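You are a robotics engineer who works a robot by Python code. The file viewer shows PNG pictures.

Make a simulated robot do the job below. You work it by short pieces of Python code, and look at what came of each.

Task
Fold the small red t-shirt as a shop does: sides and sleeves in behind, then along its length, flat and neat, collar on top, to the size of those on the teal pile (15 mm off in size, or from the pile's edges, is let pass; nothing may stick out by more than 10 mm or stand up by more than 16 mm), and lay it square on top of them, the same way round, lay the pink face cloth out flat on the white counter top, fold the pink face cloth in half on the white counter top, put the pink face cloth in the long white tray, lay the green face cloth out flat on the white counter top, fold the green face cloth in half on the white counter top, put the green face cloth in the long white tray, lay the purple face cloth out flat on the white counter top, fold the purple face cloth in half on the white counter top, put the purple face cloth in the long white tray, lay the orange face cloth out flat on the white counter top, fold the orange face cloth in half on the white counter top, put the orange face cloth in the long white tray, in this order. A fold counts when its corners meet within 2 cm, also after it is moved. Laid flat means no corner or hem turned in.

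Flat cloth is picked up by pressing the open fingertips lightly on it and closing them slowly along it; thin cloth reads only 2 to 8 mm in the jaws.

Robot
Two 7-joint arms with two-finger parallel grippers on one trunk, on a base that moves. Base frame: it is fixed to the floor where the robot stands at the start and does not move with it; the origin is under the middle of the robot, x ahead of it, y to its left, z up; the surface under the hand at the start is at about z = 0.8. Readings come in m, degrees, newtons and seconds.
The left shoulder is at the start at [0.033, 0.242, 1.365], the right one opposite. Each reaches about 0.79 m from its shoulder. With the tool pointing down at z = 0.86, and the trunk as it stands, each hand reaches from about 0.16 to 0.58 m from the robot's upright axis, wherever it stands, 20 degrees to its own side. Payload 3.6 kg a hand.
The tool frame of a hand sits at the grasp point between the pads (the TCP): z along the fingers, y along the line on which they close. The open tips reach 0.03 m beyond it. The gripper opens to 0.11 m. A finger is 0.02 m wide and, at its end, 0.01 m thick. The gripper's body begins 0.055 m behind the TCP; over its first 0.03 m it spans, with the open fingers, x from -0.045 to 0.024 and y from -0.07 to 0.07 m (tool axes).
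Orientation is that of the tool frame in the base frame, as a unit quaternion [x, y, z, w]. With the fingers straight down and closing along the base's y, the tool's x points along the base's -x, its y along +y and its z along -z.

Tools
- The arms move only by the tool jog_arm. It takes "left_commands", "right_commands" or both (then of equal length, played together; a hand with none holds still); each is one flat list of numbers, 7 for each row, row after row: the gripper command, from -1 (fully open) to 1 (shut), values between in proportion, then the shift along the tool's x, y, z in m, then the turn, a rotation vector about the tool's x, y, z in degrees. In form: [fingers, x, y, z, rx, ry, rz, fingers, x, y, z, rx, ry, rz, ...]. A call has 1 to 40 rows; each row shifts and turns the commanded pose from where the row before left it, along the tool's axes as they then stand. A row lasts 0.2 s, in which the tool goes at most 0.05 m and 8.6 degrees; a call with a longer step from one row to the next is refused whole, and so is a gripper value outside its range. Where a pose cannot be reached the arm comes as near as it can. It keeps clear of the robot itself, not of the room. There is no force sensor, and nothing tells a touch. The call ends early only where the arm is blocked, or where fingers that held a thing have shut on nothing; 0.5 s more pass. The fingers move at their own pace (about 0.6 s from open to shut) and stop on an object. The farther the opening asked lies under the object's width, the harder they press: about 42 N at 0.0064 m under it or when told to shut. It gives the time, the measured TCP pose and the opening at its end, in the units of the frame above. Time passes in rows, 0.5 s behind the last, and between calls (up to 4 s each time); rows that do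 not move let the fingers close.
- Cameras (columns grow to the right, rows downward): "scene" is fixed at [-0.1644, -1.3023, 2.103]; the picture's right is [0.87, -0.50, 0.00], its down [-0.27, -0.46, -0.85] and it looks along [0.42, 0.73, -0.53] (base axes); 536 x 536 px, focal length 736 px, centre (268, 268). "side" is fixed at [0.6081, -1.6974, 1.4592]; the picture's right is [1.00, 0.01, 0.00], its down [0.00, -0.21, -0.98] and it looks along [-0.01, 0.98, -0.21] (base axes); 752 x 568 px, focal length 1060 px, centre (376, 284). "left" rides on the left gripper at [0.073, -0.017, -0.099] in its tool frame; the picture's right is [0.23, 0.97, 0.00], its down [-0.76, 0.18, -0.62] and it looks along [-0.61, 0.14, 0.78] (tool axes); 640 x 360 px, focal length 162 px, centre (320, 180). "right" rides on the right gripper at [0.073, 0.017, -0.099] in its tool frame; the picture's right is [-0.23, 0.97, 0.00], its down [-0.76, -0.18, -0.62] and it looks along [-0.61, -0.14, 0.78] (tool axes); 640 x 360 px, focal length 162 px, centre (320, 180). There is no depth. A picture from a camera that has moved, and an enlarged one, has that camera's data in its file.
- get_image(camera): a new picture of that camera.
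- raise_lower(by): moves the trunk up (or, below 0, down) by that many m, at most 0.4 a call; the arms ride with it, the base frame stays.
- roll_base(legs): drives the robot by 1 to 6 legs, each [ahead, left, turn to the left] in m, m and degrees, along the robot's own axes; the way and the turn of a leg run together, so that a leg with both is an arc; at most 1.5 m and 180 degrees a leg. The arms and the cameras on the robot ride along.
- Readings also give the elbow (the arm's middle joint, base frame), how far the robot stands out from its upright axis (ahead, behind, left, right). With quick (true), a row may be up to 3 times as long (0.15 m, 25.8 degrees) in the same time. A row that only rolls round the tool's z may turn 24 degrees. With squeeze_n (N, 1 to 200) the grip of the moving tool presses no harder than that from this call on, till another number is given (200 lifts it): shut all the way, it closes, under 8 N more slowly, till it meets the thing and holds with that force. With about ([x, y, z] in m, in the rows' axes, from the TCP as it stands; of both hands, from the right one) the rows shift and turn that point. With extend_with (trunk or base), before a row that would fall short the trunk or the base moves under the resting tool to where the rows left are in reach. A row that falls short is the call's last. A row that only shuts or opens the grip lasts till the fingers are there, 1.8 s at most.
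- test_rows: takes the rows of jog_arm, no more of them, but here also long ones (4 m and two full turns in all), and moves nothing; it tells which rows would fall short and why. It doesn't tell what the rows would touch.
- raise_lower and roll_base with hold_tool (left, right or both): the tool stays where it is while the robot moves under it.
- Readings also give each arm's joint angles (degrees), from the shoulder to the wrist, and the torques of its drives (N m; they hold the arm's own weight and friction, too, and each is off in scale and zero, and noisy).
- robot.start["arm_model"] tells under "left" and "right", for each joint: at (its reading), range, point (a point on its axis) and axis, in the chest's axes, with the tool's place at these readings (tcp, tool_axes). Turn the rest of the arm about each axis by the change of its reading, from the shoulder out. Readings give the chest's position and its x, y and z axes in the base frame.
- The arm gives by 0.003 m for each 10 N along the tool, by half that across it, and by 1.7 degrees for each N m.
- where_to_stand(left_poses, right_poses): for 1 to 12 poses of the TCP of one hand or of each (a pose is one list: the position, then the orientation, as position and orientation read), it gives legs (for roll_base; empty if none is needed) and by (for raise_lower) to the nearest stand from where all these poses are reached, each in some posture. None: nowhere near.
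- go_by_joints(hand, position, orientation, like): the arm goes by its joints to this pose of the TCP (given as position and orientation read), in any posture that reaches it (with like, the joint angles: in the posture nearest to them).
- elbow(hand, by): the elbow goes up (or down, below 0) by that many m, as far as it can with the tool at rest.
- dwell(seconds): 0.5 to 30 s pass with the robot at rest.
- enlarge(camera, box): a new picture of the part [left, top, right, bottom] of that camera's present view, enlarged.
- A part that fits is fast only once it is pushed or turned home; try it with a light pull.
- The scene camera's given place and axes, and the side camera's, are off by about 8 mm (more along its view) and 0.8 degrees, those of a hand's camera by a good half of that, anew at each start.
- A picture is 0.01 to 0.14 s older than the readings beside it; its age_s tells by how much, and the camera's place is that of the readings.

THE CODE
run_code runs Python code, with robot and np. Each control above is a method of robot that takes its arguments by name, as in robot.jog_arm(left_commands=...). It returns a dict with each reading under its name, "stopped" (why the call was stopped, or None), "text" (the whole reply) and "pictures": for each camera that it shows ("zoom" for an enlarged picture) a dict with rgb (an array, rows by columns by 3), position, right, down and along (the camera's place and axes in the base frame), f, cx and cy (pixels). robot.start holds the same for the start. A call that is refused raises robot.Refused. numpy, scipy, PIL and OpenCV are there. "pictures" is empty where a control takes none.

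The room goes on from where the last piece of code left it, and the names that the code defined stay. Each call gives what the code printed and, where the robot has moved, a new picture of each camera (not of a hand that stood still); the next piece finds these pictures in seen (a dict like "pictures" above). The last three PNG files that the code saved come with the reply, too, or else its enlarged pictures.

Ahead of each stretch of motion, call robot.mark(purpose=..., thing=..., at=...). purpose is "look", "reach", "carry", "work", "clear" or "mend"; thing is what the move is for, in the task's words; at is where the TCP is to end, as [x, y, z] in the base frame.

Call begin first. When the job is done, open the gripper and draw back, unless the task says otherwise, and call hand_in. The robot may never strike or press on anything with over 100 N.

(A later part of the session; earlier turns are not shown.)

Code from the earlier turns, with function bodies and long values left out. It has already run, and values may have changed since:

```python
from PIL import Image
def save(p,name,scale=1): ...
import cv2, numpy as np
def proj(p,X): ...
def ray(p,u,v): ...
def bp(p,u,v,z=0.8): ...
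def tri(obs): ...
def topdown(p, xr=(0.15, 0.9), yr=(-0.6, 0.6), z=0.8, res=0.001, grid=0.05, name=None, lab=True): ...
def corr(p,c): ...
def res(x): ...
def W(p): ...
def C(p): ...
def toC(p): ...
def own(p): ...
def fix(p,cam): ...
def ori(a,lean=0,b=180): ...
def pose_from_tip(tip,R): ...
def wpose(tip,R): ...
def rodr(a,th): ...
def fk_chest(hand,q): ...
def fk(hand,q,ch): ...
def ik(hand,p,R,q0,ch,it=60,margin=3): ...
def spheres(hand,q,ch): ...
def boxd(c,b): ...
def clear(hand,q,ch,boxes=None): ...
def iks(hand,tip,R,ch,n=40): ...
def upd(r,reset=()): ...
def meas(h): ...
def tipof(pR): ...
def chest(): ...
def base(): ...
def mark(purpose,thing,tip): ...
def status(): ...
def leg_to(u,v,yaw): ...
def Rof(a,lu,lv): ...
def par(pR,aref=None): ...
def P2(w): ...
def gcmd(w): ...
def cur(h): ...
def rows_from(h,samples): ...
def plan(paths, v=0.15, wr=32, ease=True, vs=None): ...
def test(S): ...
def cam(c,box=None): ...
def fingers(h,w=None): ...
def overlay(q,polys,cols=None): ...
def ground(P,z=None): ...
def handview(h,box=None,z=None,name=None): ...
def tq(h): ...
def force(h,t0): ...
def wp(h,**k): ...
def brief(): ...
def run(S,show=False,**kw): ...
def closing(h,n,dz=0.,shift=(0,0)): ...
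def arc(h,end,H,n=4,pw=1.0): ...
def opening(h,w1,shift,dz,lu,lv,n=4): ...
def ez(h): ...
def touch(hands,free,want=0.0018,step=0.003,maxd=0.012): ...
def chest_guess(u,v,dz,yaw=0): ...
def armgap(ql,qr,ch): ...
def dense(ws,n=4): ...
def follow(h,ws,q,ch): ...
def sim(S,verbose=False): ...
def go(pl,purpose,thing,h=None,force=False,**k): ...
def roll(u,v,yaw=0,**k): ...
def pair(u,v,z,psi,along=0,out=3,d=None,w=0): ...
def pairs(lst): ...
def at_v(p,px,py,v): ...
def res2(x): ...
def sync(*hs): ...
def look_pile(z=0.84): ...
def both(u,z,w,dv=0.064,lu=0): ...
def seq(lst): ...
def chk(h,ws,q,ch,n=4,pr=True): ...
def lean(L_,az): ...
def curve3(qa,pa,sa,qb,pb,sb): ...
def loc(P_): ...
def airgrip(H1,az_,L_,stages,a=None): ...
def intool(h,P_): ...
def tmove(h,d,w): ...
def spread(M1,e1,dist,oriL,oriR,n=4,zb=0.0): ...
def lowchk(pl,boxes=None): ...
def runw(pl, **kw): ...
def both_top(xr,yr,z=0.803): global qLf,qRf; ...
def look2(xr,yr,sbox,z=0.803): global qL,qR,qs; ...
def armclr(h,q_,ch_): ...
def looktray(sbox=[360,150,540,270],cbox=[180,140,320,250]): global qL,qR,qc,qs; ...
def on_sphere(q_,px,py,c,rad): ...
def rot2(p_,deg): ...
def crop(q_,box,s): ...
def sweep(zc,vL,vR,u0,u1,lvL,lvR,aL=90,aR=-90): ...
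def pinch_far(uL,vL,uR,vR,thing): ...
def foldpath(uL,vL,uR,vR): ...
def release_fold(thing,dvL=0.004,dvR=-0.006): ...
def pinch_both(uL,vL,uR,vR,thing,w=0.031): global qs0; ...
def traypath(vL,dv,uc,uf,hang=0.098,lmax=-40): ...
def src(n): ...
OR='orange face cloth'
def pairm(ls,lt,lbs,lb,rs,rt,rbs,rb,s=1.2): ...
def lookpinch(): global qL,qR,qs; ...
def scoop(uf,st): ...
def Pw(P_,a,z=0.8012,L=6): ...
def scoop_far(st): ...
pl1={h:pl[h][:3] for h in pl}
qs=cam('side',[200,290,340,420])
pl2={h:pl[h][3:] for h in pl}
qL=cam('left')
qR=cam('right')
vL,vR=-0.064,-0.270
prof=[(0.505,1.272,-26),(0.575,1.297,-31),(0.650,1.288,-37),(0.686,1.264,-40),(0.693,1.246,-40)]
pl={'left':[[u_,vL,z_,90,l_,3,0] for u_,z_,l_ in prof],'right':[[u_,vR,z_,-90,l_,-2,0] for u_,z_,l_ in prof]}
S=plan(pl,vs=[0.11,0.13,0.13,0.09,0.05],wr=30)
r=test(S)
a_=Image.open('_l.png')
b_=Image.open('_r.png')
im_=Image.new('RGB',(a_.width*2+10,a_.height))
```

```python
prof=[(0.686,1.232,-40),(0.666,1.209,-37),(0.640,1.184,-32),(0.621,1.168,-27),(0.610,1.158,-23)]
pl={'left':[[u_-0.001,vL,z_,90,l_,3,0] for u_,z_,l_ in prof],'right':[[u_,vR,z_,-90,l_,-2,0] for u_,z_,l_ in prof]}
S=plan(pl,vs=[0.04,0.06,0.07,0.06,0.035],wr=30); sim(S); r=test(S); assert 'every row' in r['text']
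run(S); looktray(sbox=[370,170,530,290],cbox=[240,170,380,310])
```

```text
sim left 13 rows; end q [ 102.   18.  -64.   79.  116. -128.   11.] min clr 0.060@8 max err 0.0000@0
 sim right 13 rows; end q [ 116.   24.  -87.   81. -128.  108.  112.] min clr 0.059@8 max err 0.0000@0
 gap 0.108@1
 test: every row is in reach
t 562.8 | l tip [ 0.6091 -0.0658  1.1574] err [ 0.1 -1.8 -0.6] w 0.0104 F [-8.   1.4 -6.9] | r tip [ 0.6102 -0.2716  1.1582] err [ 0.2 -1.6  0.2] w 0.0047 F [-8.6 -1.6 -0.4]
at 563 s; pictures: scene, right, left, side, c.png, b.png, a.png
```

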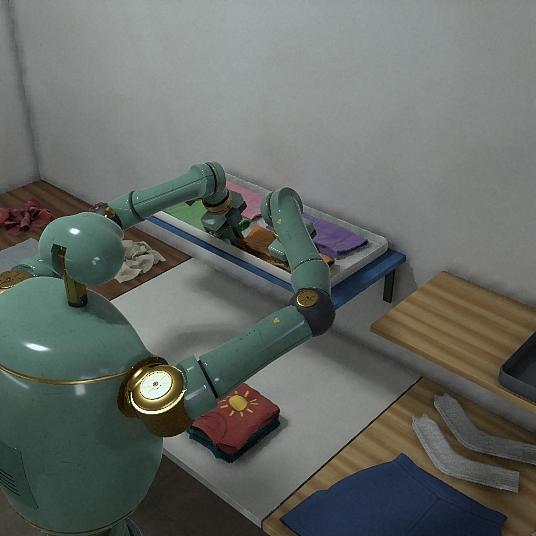

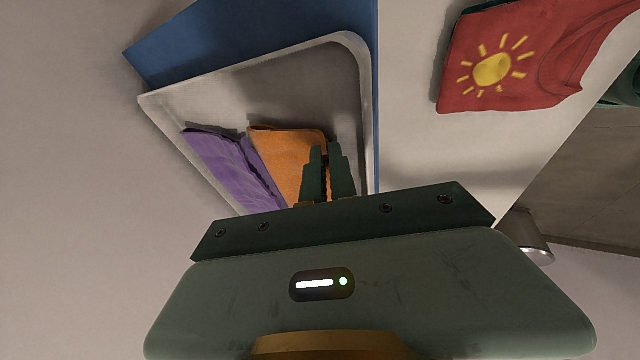

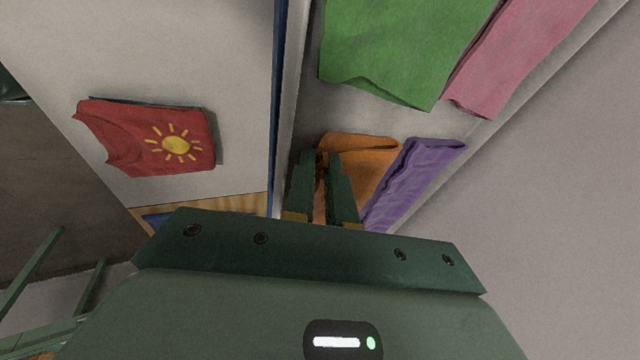

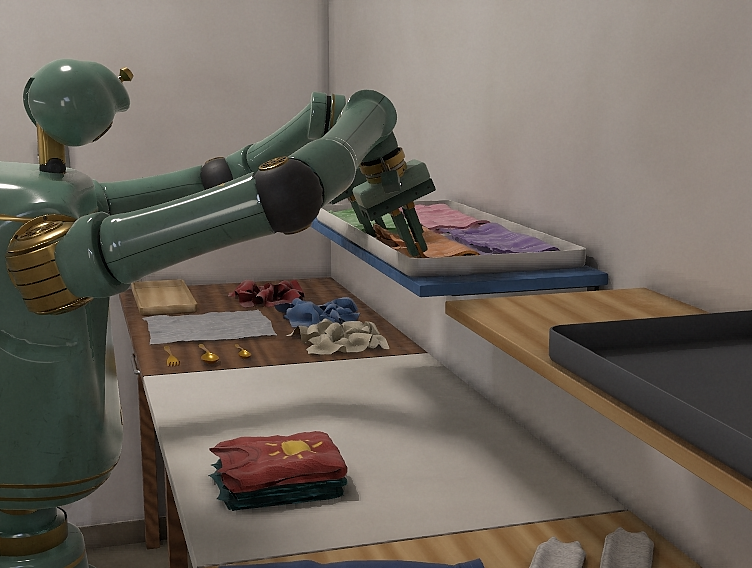

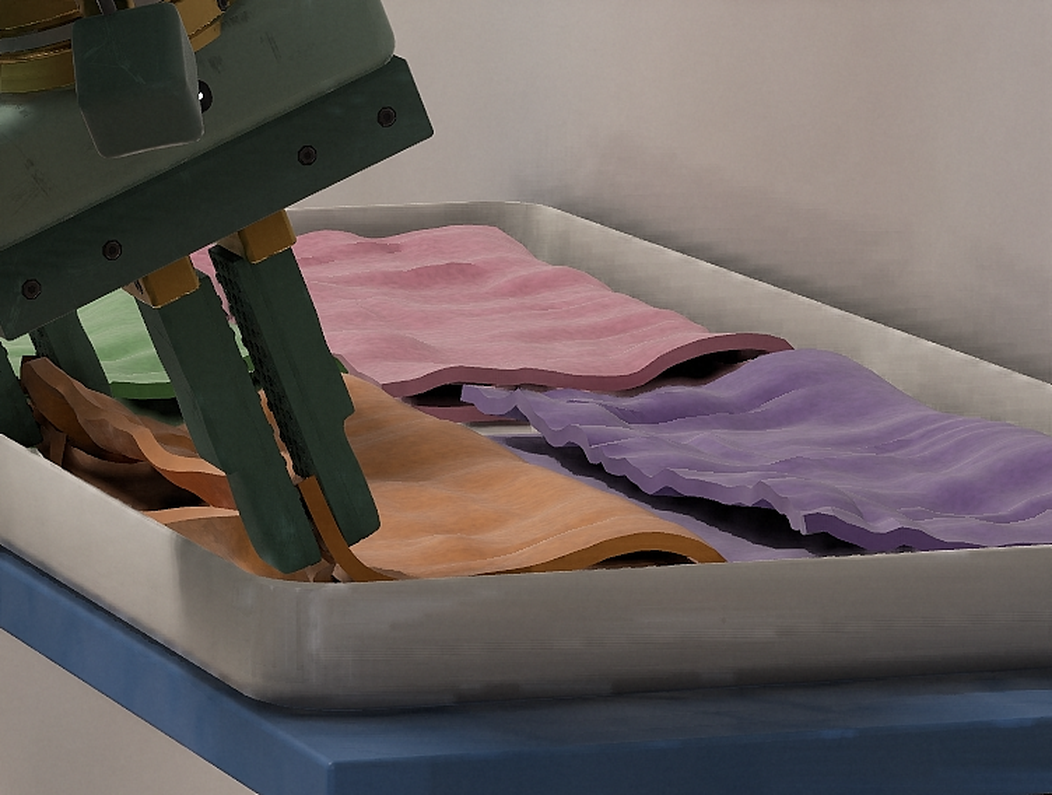

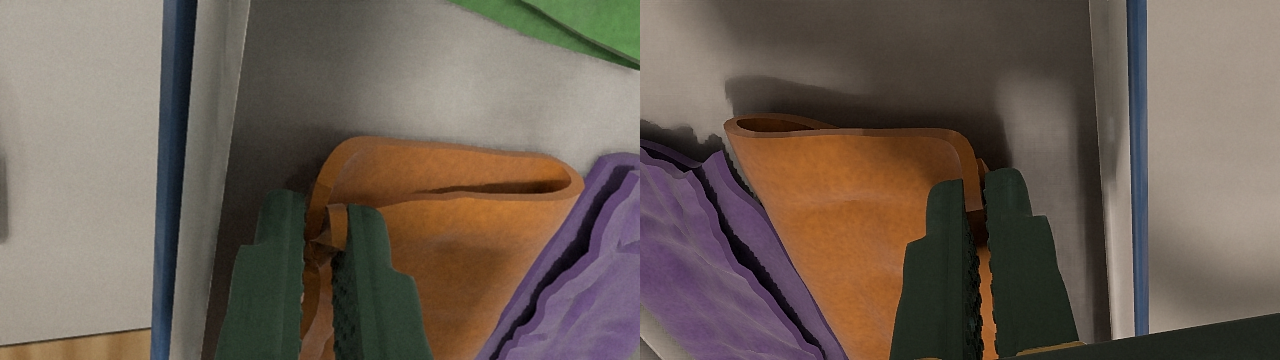

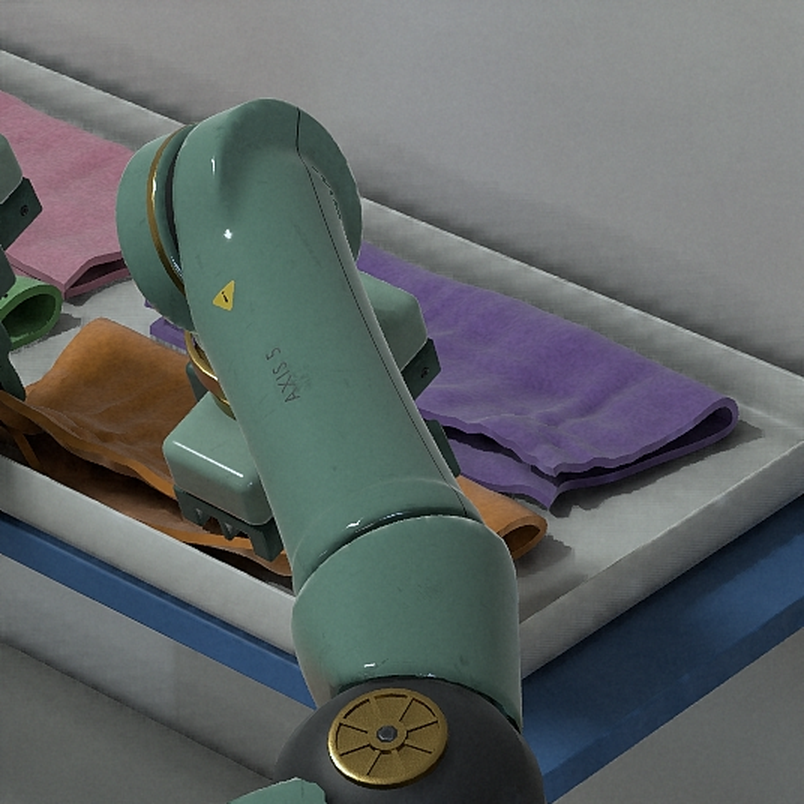

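```python
print(cur('left'),cur('right'))
looktray([370,170,530,290],[240,170,380,310])
```

```text
[  0.609  -0.064   1.158  90.    -23.      3.      0.   ] [  0.61   -0.27    1.158 -90.    -23.     -2.      0.   ]
at 563 s; pictures: c.png, b.png, a.png
```

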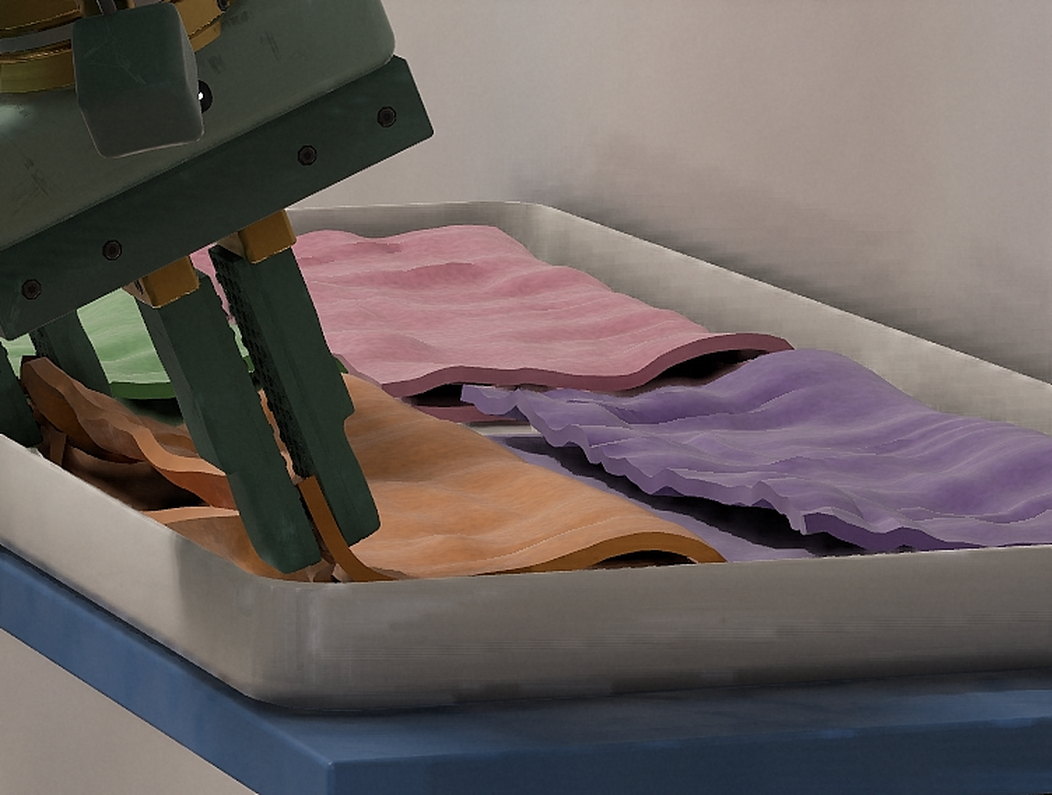

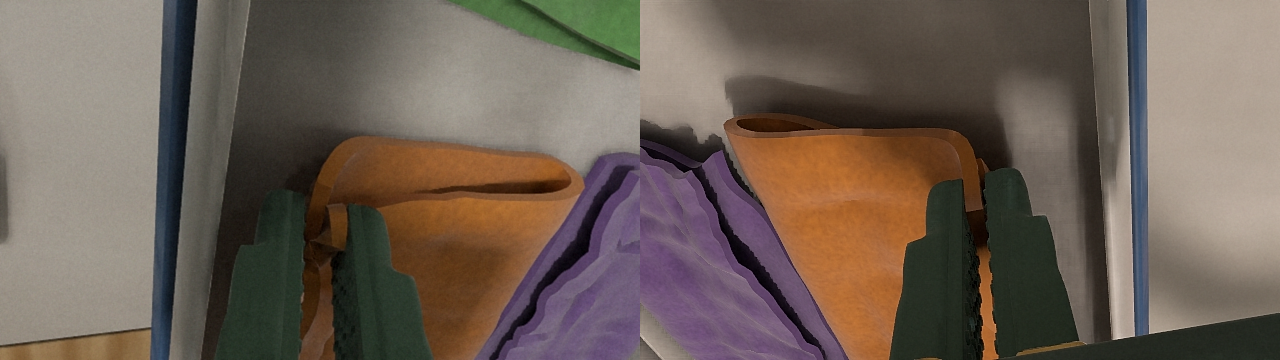

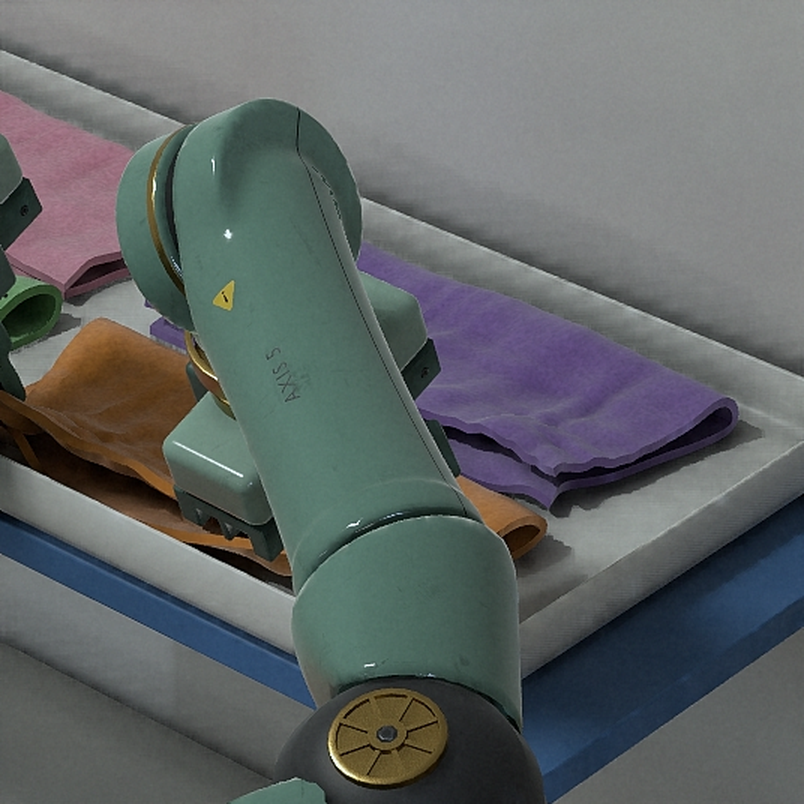

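```python
q1=cam('side',[365,225,455,293]); save(q1,'a.png',1.4)
q2=cam('left',[290,130,370,200]); q3=cam('right',[280,130,360,200])
Image.fromarray(np.hstack([q2['rgb'],q3['rgb']])).save('b.png')
q4=cam('scene',[220,215,310,305]); save(q4,'c.png',1.5)
print(q2['rgb'].shape)
```

```text
(360, 640, 3)
at 563 s; pictures: a.png, b.png, c.png
```

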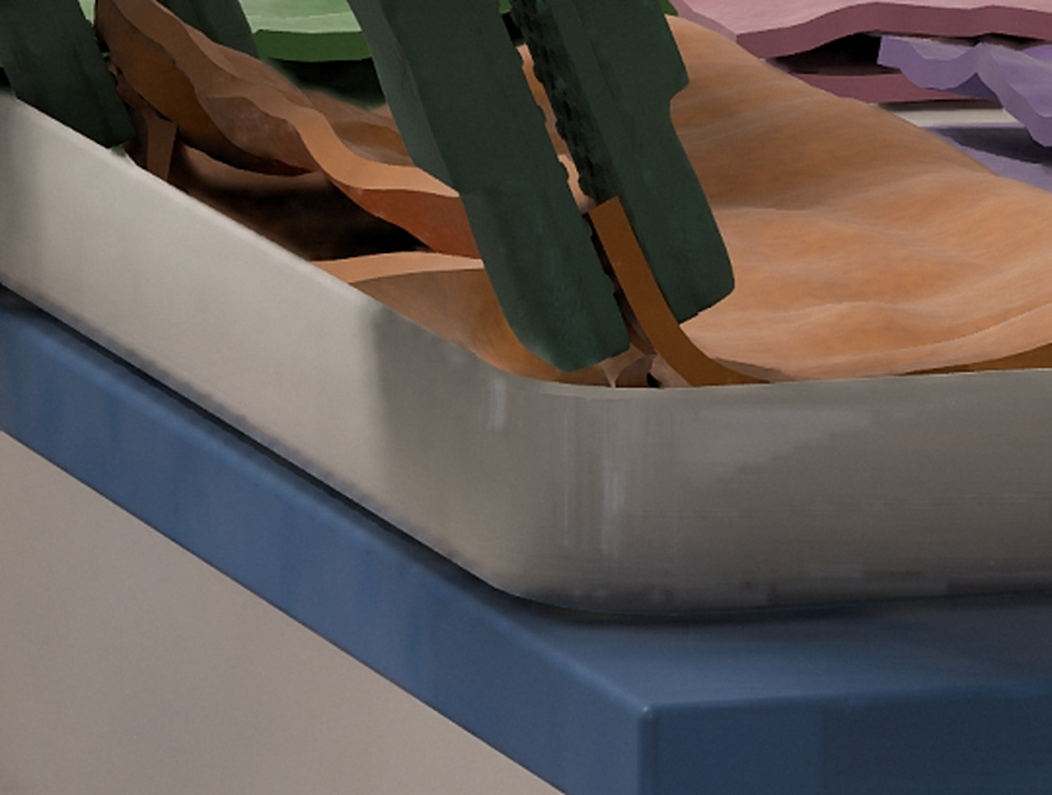

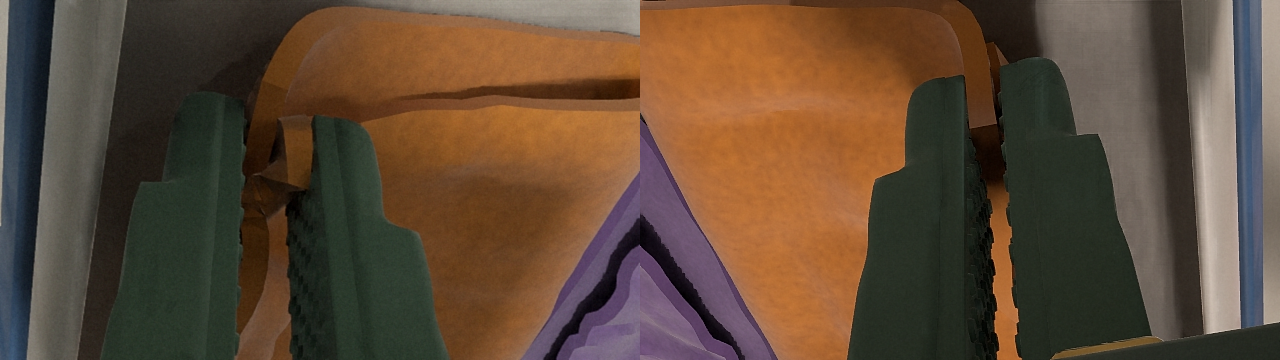

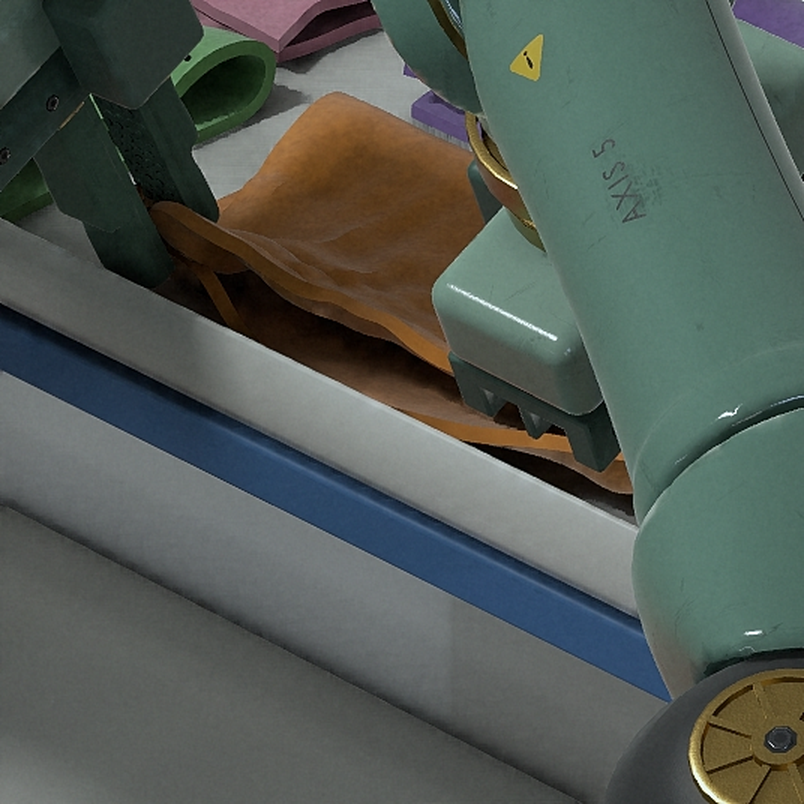

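```python
P={}
for h in ('left','right'):
    w0=0.016 if h=='left' else 0.014
    P[h]=[wp(h,d=[0.002,0,0.003],w=w0), wp(h,d=[0.001,0,0.009],w=0.022), wp(h,d=[-0.009,0,0.025],w=0.026), wp(h,d=[-0.022,0,0.045],w=0.032), wp(h,d=[-0.030,0,0.062],w=0.034)]
S=plan(P,vs=[.015,.02,.035,.05,.06])
for h in S: print(np.round(S[h],4))
r=test(S); print(r['text'][:300] if isinstance(r,dict) else r)
```

```text
[[  0.6102  -0.064    1.159   90.     -23.       3.       0.0076]
 [  0.611   -0.064    1.1611  90.     -23.       3.       0.0161]
 [  0.6107  -0.064    1.1646  90.     -23.       3.       0.0205]
 [  0.6089  -0.064    1.1694  90.     -23.       3.       0.0229]
 [  0.6054  -0.064    1.1749  90.     -23.       3.       0.0243]
 [  0.6011  -0.064    1.1813  90.     -23.       3.       0.0256]
 [  0.5961  -0.064    1.1889  90.     -23.       3.       0.0279]
 [  0.5903  -0.064    1.1976  90.     -23.       3.       0.0307]
 [  0.5855  -0.064    1.2058  90.     -23.       3.       0.0324]
 [  0.5813  -0.064    1.2146  90.     -23.       3.       0.0335]
 [  0.579   -0.064    1.22    90.     -23.       3.       0.034 ]]
[[  0.6112  -0.27     1.159  -90.     -23.      -2.       0.0062]
 [  0.612   -0.27     1.1611 -90.     -23.      -2.       0.0141]
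 [  0.6117  -0.27     1.1646 -90.     -23.      -2.       0.02  ]
 [  0.6099  -0.27     1.1694 -90.     -23.      -2.       0.023 ]
 [  0.6064  -0.27     1.1749 -90.     -23.      -2.       0.0243]
 [  0.6021  -0.27     1.1813 -90.     -23.      -2.       0.0256]
 [  0.5971  -0.27     1.1889 -90.     -23.      -2.       0.0279]
 [  0.5913  -0.27     1.1976 -90.     -23.      -2.       0.0307]
 [  0.5865  -0.27     1.2058 -90.     -23.      -2.       0.0324]
 [  0.5823  -0.27     1.2146 -90.     -23.      -2.       0.0335]
 [  0.58    -0.27     1.22   -90.     -23.      -2.       0.034 ]]
 test: every row is in reach
every row is in reach
at 563 s; pictures: scene, side
```

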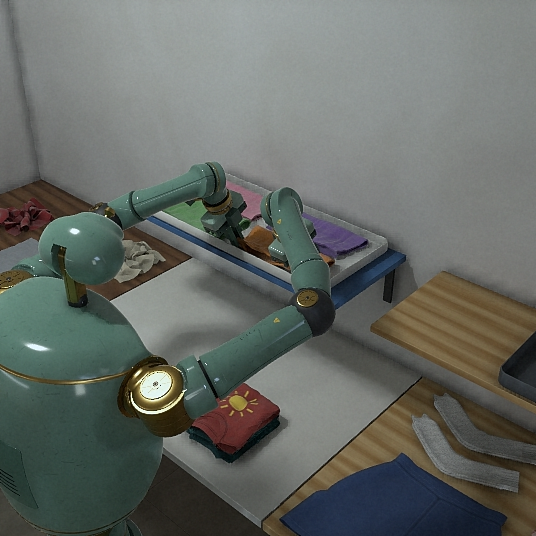

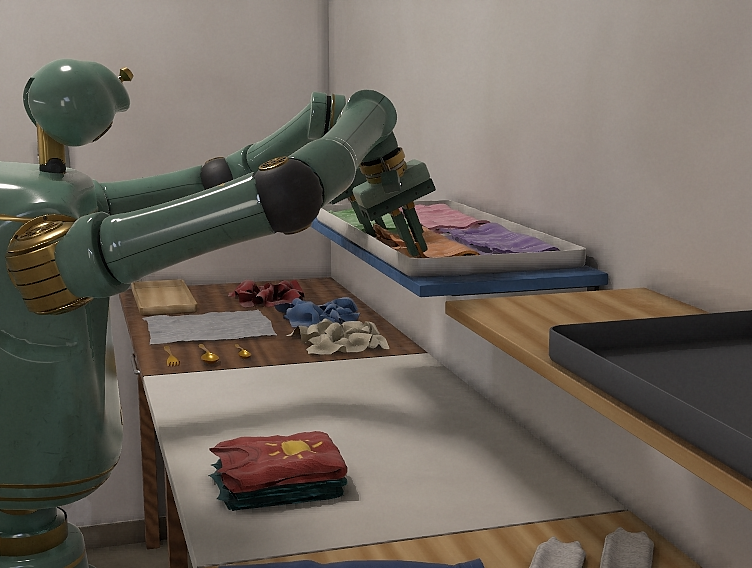

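```python
S['left'][0,6]=0.014; S['right'][0,6]=0.0125
S['left'][1,6]=0.0172; S['right'][1,6]=0.016
mark('clear',OR,S['right'][-1,:3])
r=run(S,squeeze_n=200)
looktray([370,170,530,290],[240,170,380,310])
```

```text
t 565.4 | l tip [ 0.5791 -0.0659  1.22  ] err [ 0.1 -1.9 -0. ] w 0.0335 F [-10.7   2.1  -6.6] | r tip [ 0.5798 -0.2713  1.2211] err [-0.2 -1.3  1.1] w 0.0338 F [-11.2  -2.4   0.2]
at 565 s; pictures: scene, right, left, side, c.png, b.png, a.png
```

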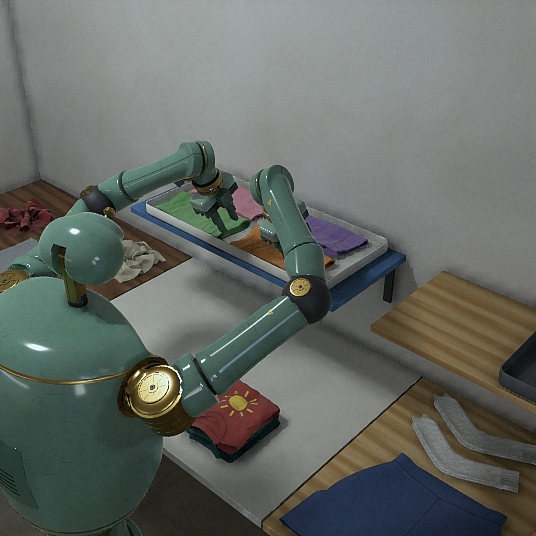

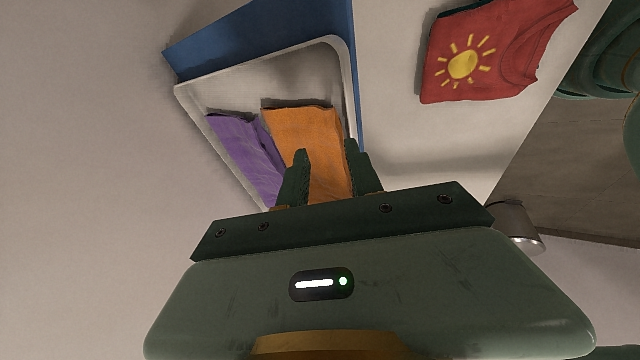

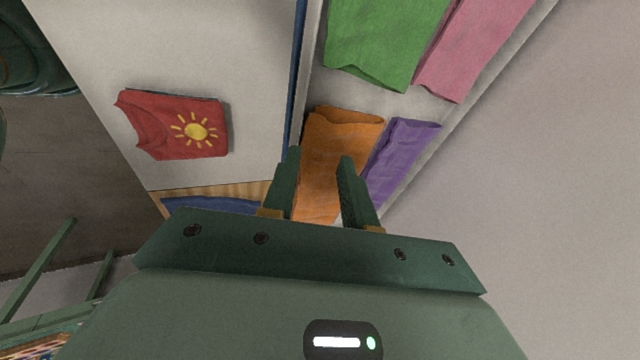

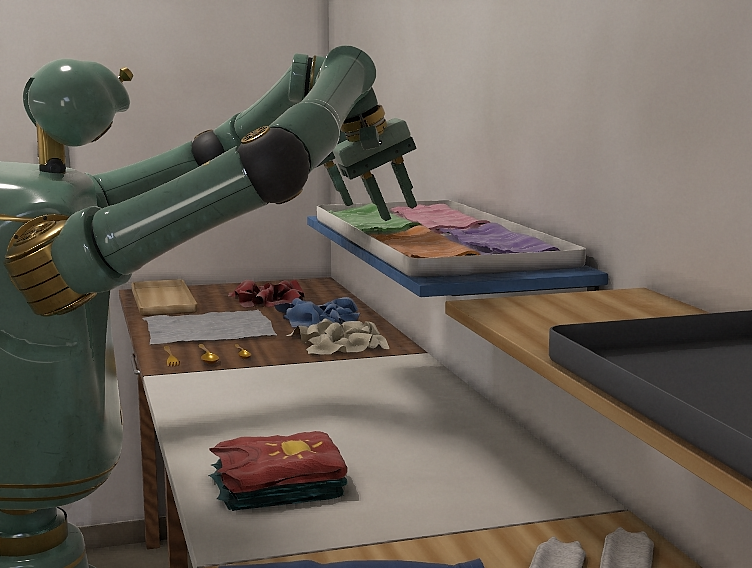

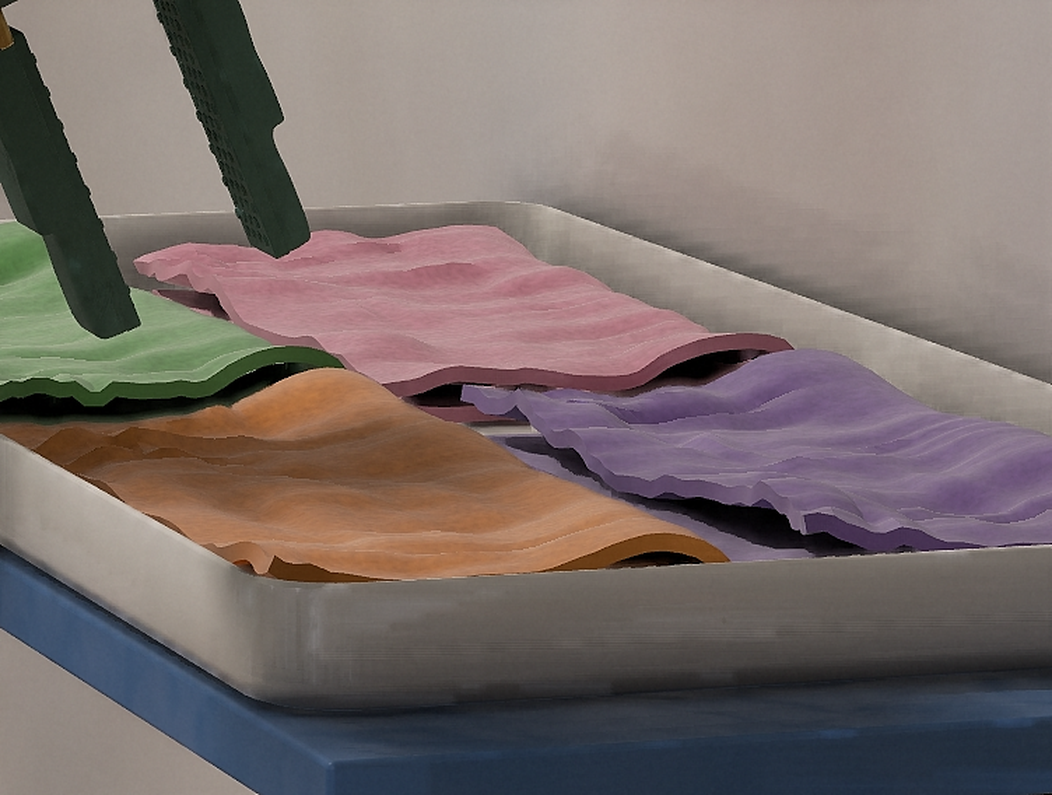

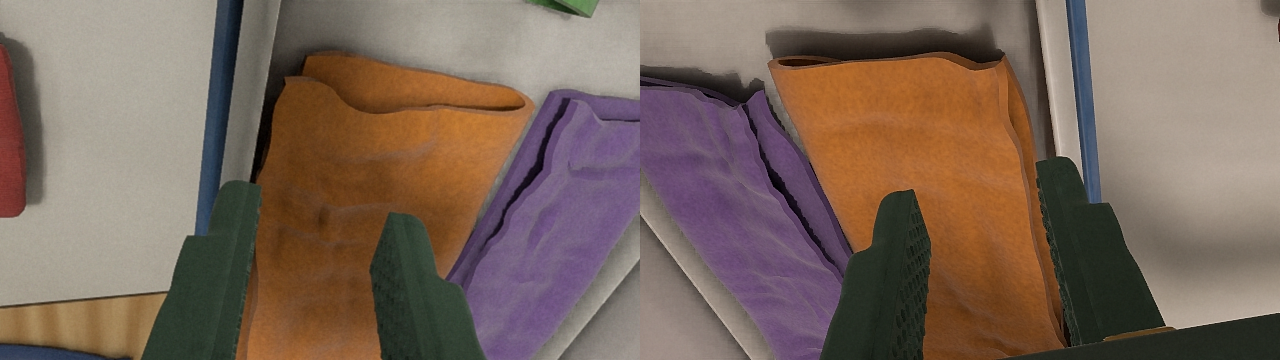

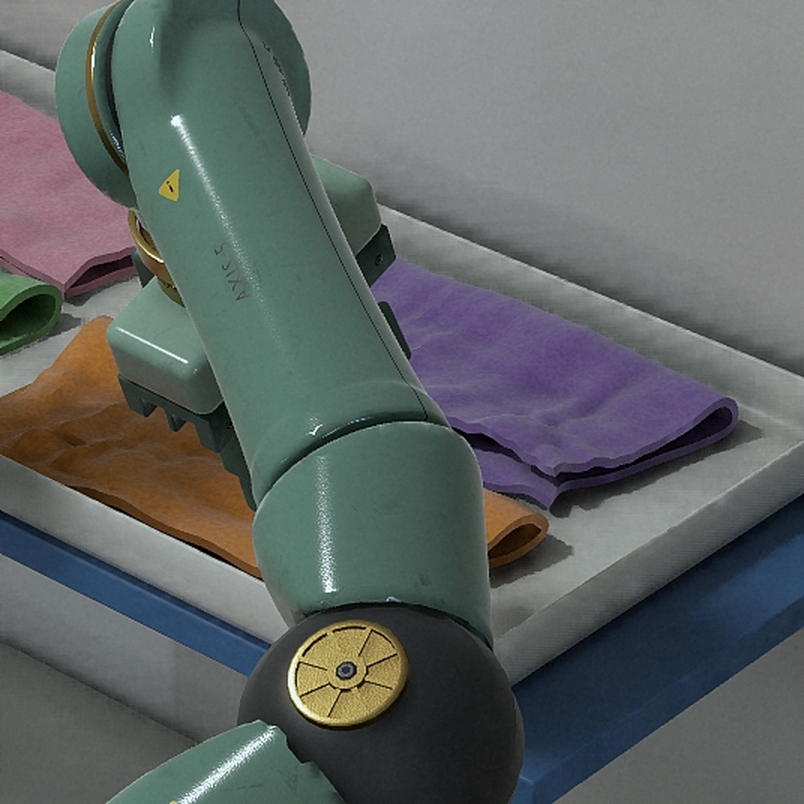

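```python
zL=cam('left',[290,92,354,128]); zR=cam('right',[300,92,364,128])
Image.fromarray(np.hstack([zL['rgb'],zR['rgb']])).save('b.png')
zc=cam('scene',[220,215,300,295]); save(zc,'a.png',1.6)
zs=cam('side',[355,220,445,288]); save(zs,'c.png',1.4)
```

```text
at 565 s; pictures: b.png, a.png, c.png
```

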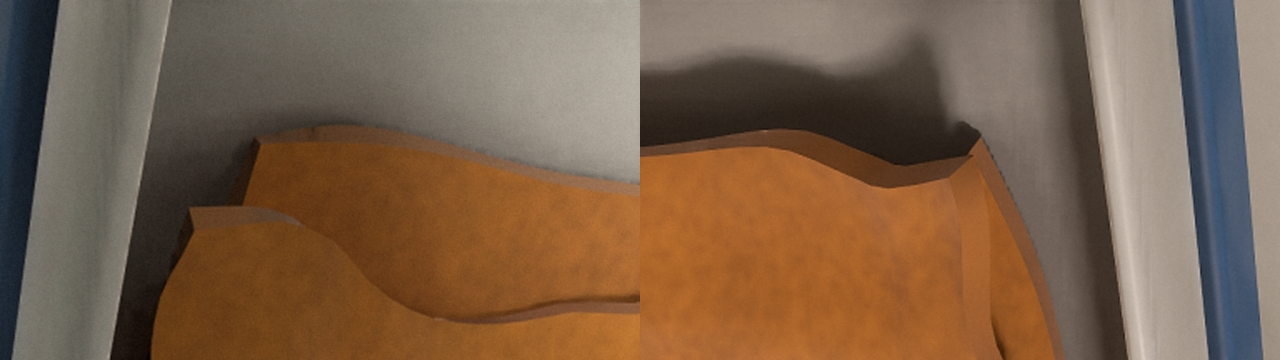

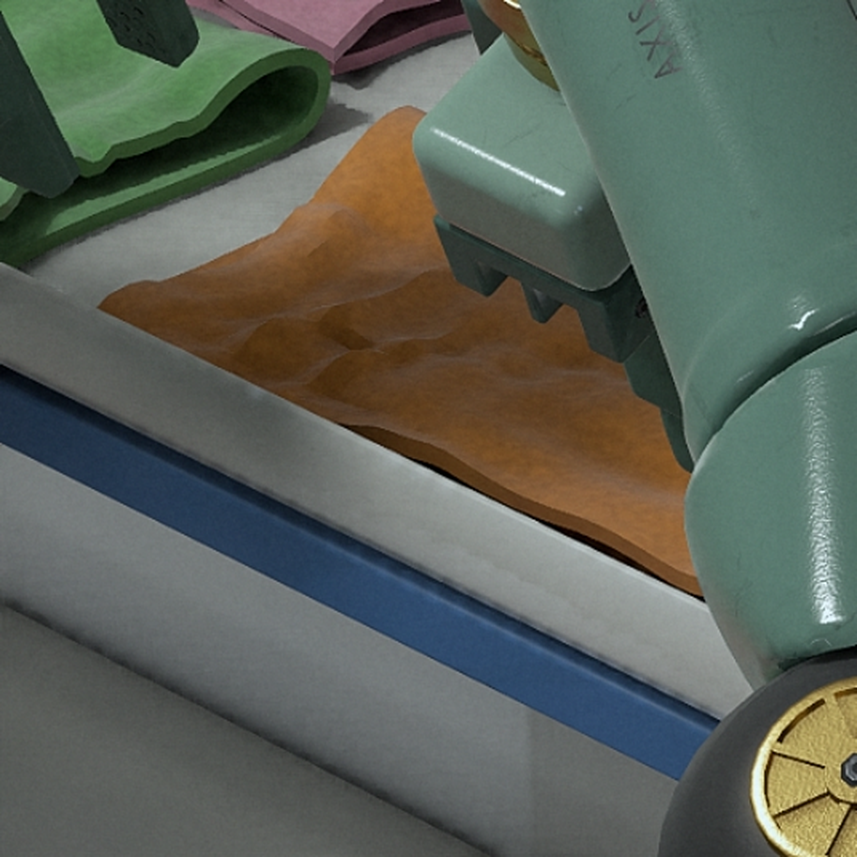

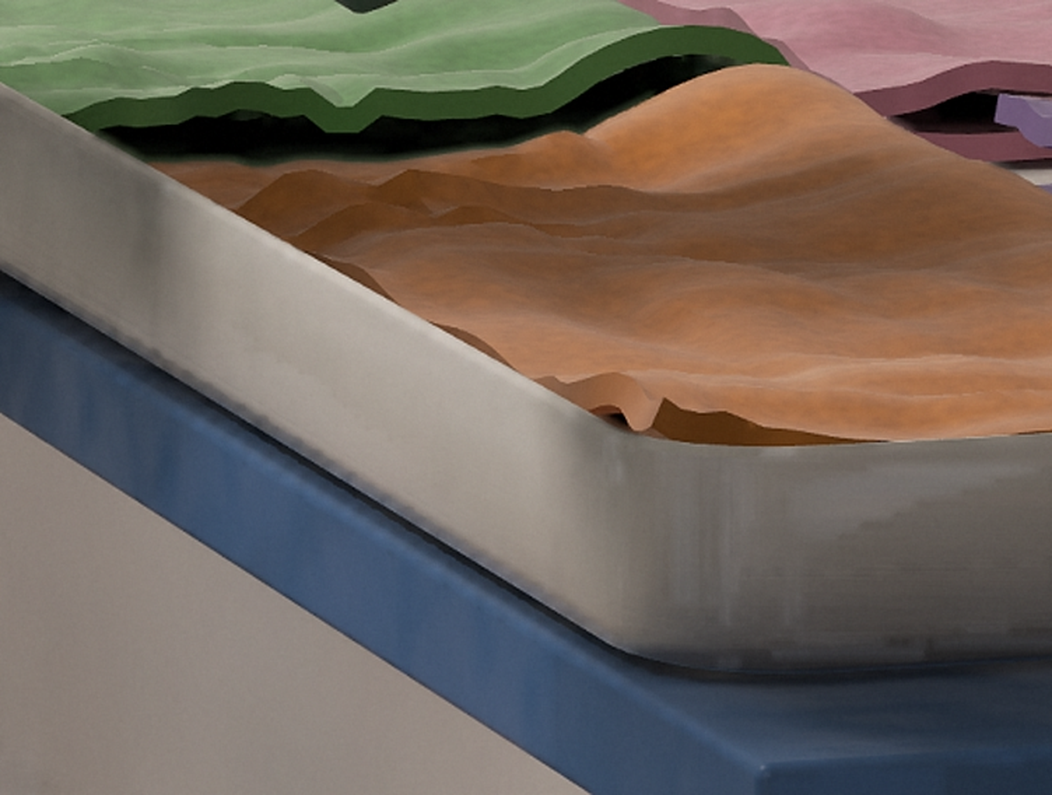

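```python
print(zL['position'],zR['position'])
for zb in (1.143,1.147):
  for zt in (1.150,1.154,1.158):
    b=bp(zL,256,141,zb); t=bp(zL,192,217,zt); print('L',zb,zt,np.round(b,4),np.round(t,4),np.linalg.norm(b-t).round(4))
X,e=tri([(zs,660/1.4,412/1.4),(zR,962-640,167)]); print('Rt',X,e)
for zb in (1.143,1.147):
    b=bp(zR,978-640,146,zb); print('R',np.round(b,4),np.linalg.norm(b-X).round(4))
X2,e=tri([(zc,100/1.6,305/1.6),(zL,191,208)]); print(X2,e)
X2,e=tri([(zc,135/1.6,283/1.6),(zL,275,222)]); print(X2,e)
```

```text
[0.517  0.0143 1.3256] [ 0.5159 -0.3507  1.3389]
L 1.143 1.15 [ 0.6017 -0.0456  1.143 ] [ 0.5926 -0.0525  1.15  ] 0.0134
L 1.143 1.154 [ 0.6017 -0.0456  1.143 ] [ 0.5908 -0.051   1.154 ] 0.0164
L 1.143 1.158 [ 0.6017 -0.0456  1.143 ] [ 0.5891 -0.0494  1.158 ] 0.02
L 1.147 1.15 [ 0.5999 -0.0443  1.147 ] [ 0.5926 -0.0525  1.15  ] 0.0114
L 1.147 1.154 [ 0.5999 -0.0443  1.147 ] [ 0.5908 -0.051   1.154 ] 0.0132
L 1.147 1.158 [ 0.5999 -0.0443  1.147 ] [ 0.5891 -0.0494  1.158 ] 0.0162
Rt [ 0.5909 -0.2903  1.1615] [np.float64(0.0016), np.float64(0.0016)]
R [ 0.5943 -0.286   1.143 ] 0.0194
R [ 0.5927 -0.2873  1.147 ] 0.015
[ 0.5894 -0.049   1.1564] [np.float64(0.0001), np.float64(0.0001)]
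[ 0.5999 -0.0496  1.1577] [np.float64(0.0006), np.float64(0.0006)]
at 565 s; pictures: none, as the robot has not moved
```

```python
P={'left':[wp('left',d=[-0.010,0.055,0.006],w=0.06)],'right':[wp('right',d=[-0.010,-0.055,0.006],w=0.06)]}
S=plan(P,v=0.08)
r=test(S)
if 'every row' in r['text']:
    mark('clear',OR,S['right'][-1,:3]); r=run(S)
    zL2=cam('left'); zR2=cam('right')
    print(proj(zL2,np.array([0.597,-0.048,1.15])),proj(zR2,np.array([0.592,-0.288,1.15])))
```

```text
test: every row is in reach
t 567.2 | l tip [ 0.5688 -0.0103  1.2263] err [-0.2 -1.3  0.3] w 0.0605 F [-12.6   2.3  -6.5] | r tip [ 0.5698 -0.3263  1.2265] err [-0.2 -1.3  0.5] w 0.0598 F [-12.5  -3.8   1.3]
[310.5797 148.2801] [335.6626 144.8844]
at 567 s; pictures: scene, right, left, side
```

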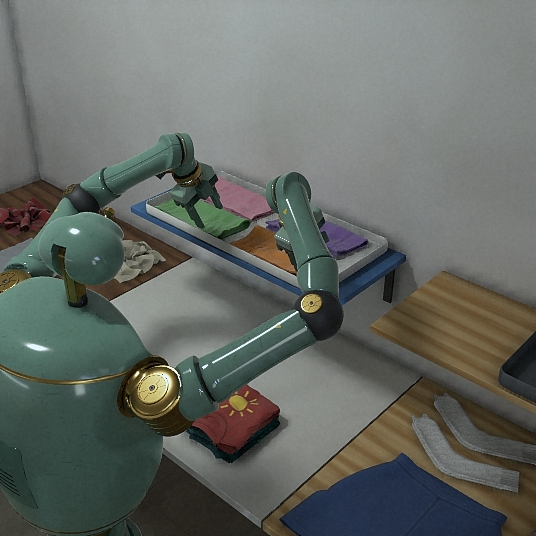

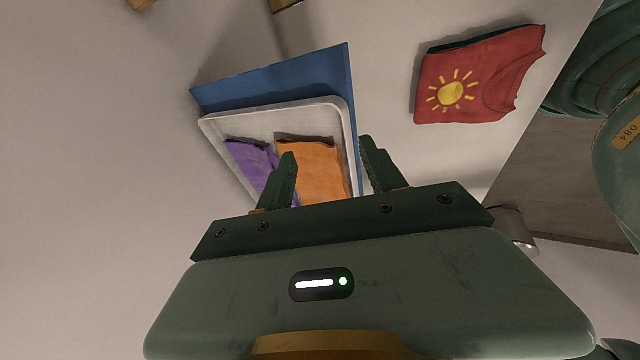

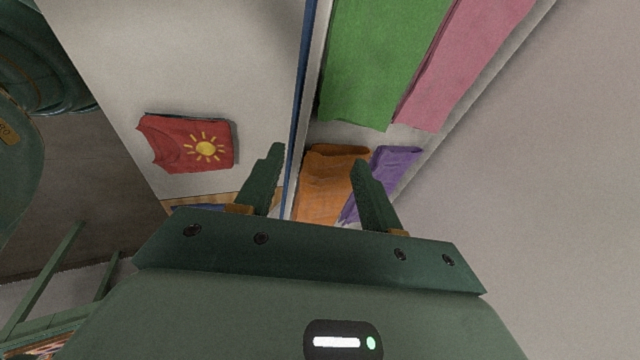

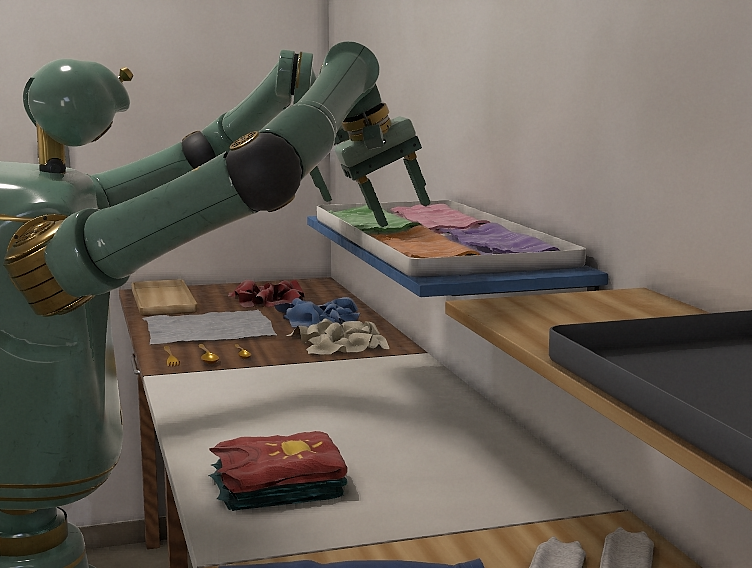

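```python
zL2=cam('left',[285,128,349,164]); zR2=cam('right',[300,126,364,162])
A=np.vstack([np.hstack([zL['rgb'],zR['rgb']]),np.hstack([zL2['rgb'],zR2['rgb']])])
Image.fromarray(A).save('b.png')
def crop(q,x,y,r=60,s=5):
    im=Image.fromarray(q['rgb']).crop((x-r,y-r,x+r,y+r)).resize((2*r*s,2*r*s),Image.BICUBIC); return np.array(im)
```

```text
at 567 s; pictures: b.png
```

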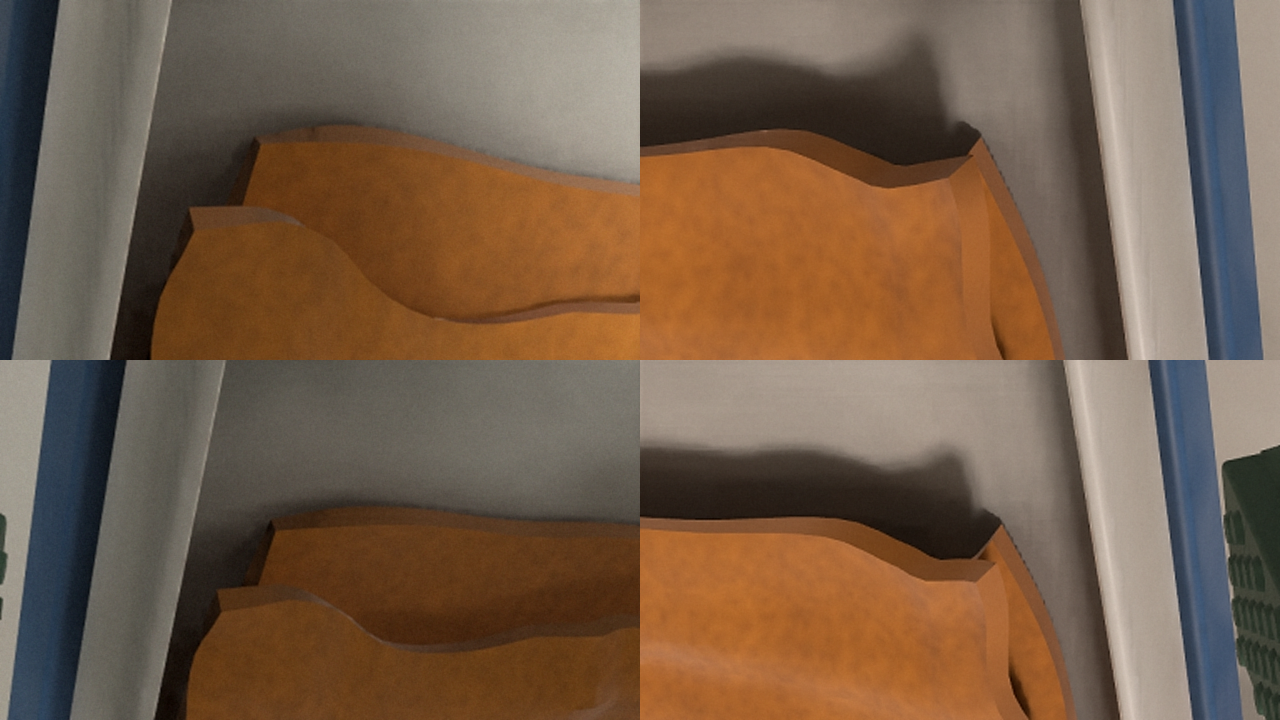

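```python
def T2(q1,p1,q2,p2):
    X,e=tri([(q1,*p1),(q2,*p2)]); print(np.round(X,4),float(e[0])); return X
Lt=(T2(zL,(193,229),zL2,(219,251))+T2(zL,(191,207),zL2,(218,229)))/2
Lb=(T2(zL,(259,145),zL2,(274,171))+T2(zL,(256,136),zL2,(272,160)))/2
Rt=(T2(zR,(308,178),zR2,(337,222))+T2(zR,(332,156),zR2,(356,202)))/2
Rb=(T2(zR,(334,152),zR2,(356,180))+T2(zR,(339,137),zR2,(361,163)))/2
print('L',np.round(Lt-Lb,4),np.linalg.norm(Lt-Lb).round(4),'R',np.round(Rt-Rb,4),np.linalg.norm(Rt-Rb).round(4))
T2(zR,(320,122),zR2,(340,150))
```

```text
[ 0.5896 -0.051   1.1574] 0.0001
[ 0.5907 -0.0501  1.1533] 0.0001
[ 0.6003 -0.0447  1.147 ] 0.0001
[ 0.6011 -0.0447  1.144 ] 0.0001
[ 0.5919 -0.2883  1.1594] 0.0001
[ 0.5902 -0.2891  1.1554] 0.0001
[ 0.5948 -0.2855  1.1434] 0.0
[ 0.5955 -0.2857  1.1389] 0.0001
L [-0.0105 -0.0058  0.0099] 0.0156 R [-0.0041 -0.0031  0.0163] 0.0171
[ 0.5984 -0.2875  1.138 ] 0.0003
at 567 s; pictures: none, as the robot has not moved
```

```python
zPuL=cam('left',[350,128,414,164]); zPuR=cam('right',[238,126,302,162]); zG=cam('left',[290,100,354,136]); zPk=cam('left',[365,100,429,136])
A=np.vstack([np.hstack([zPuL['rgb'],zPuR['rgb']]),np.hstack([zG['rgb'],zPk['rgb']])])
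Image.fromarray(A).save('b.png')
qs=cam('side',[400,190,520,281]); save(qs,'c.png',1.5)
qc=cam('scene',[150,160,290,300]); save(qc,'a.png',1.8)
```

```text
at 567 s; pictures: b.png, c.png, a.png
```

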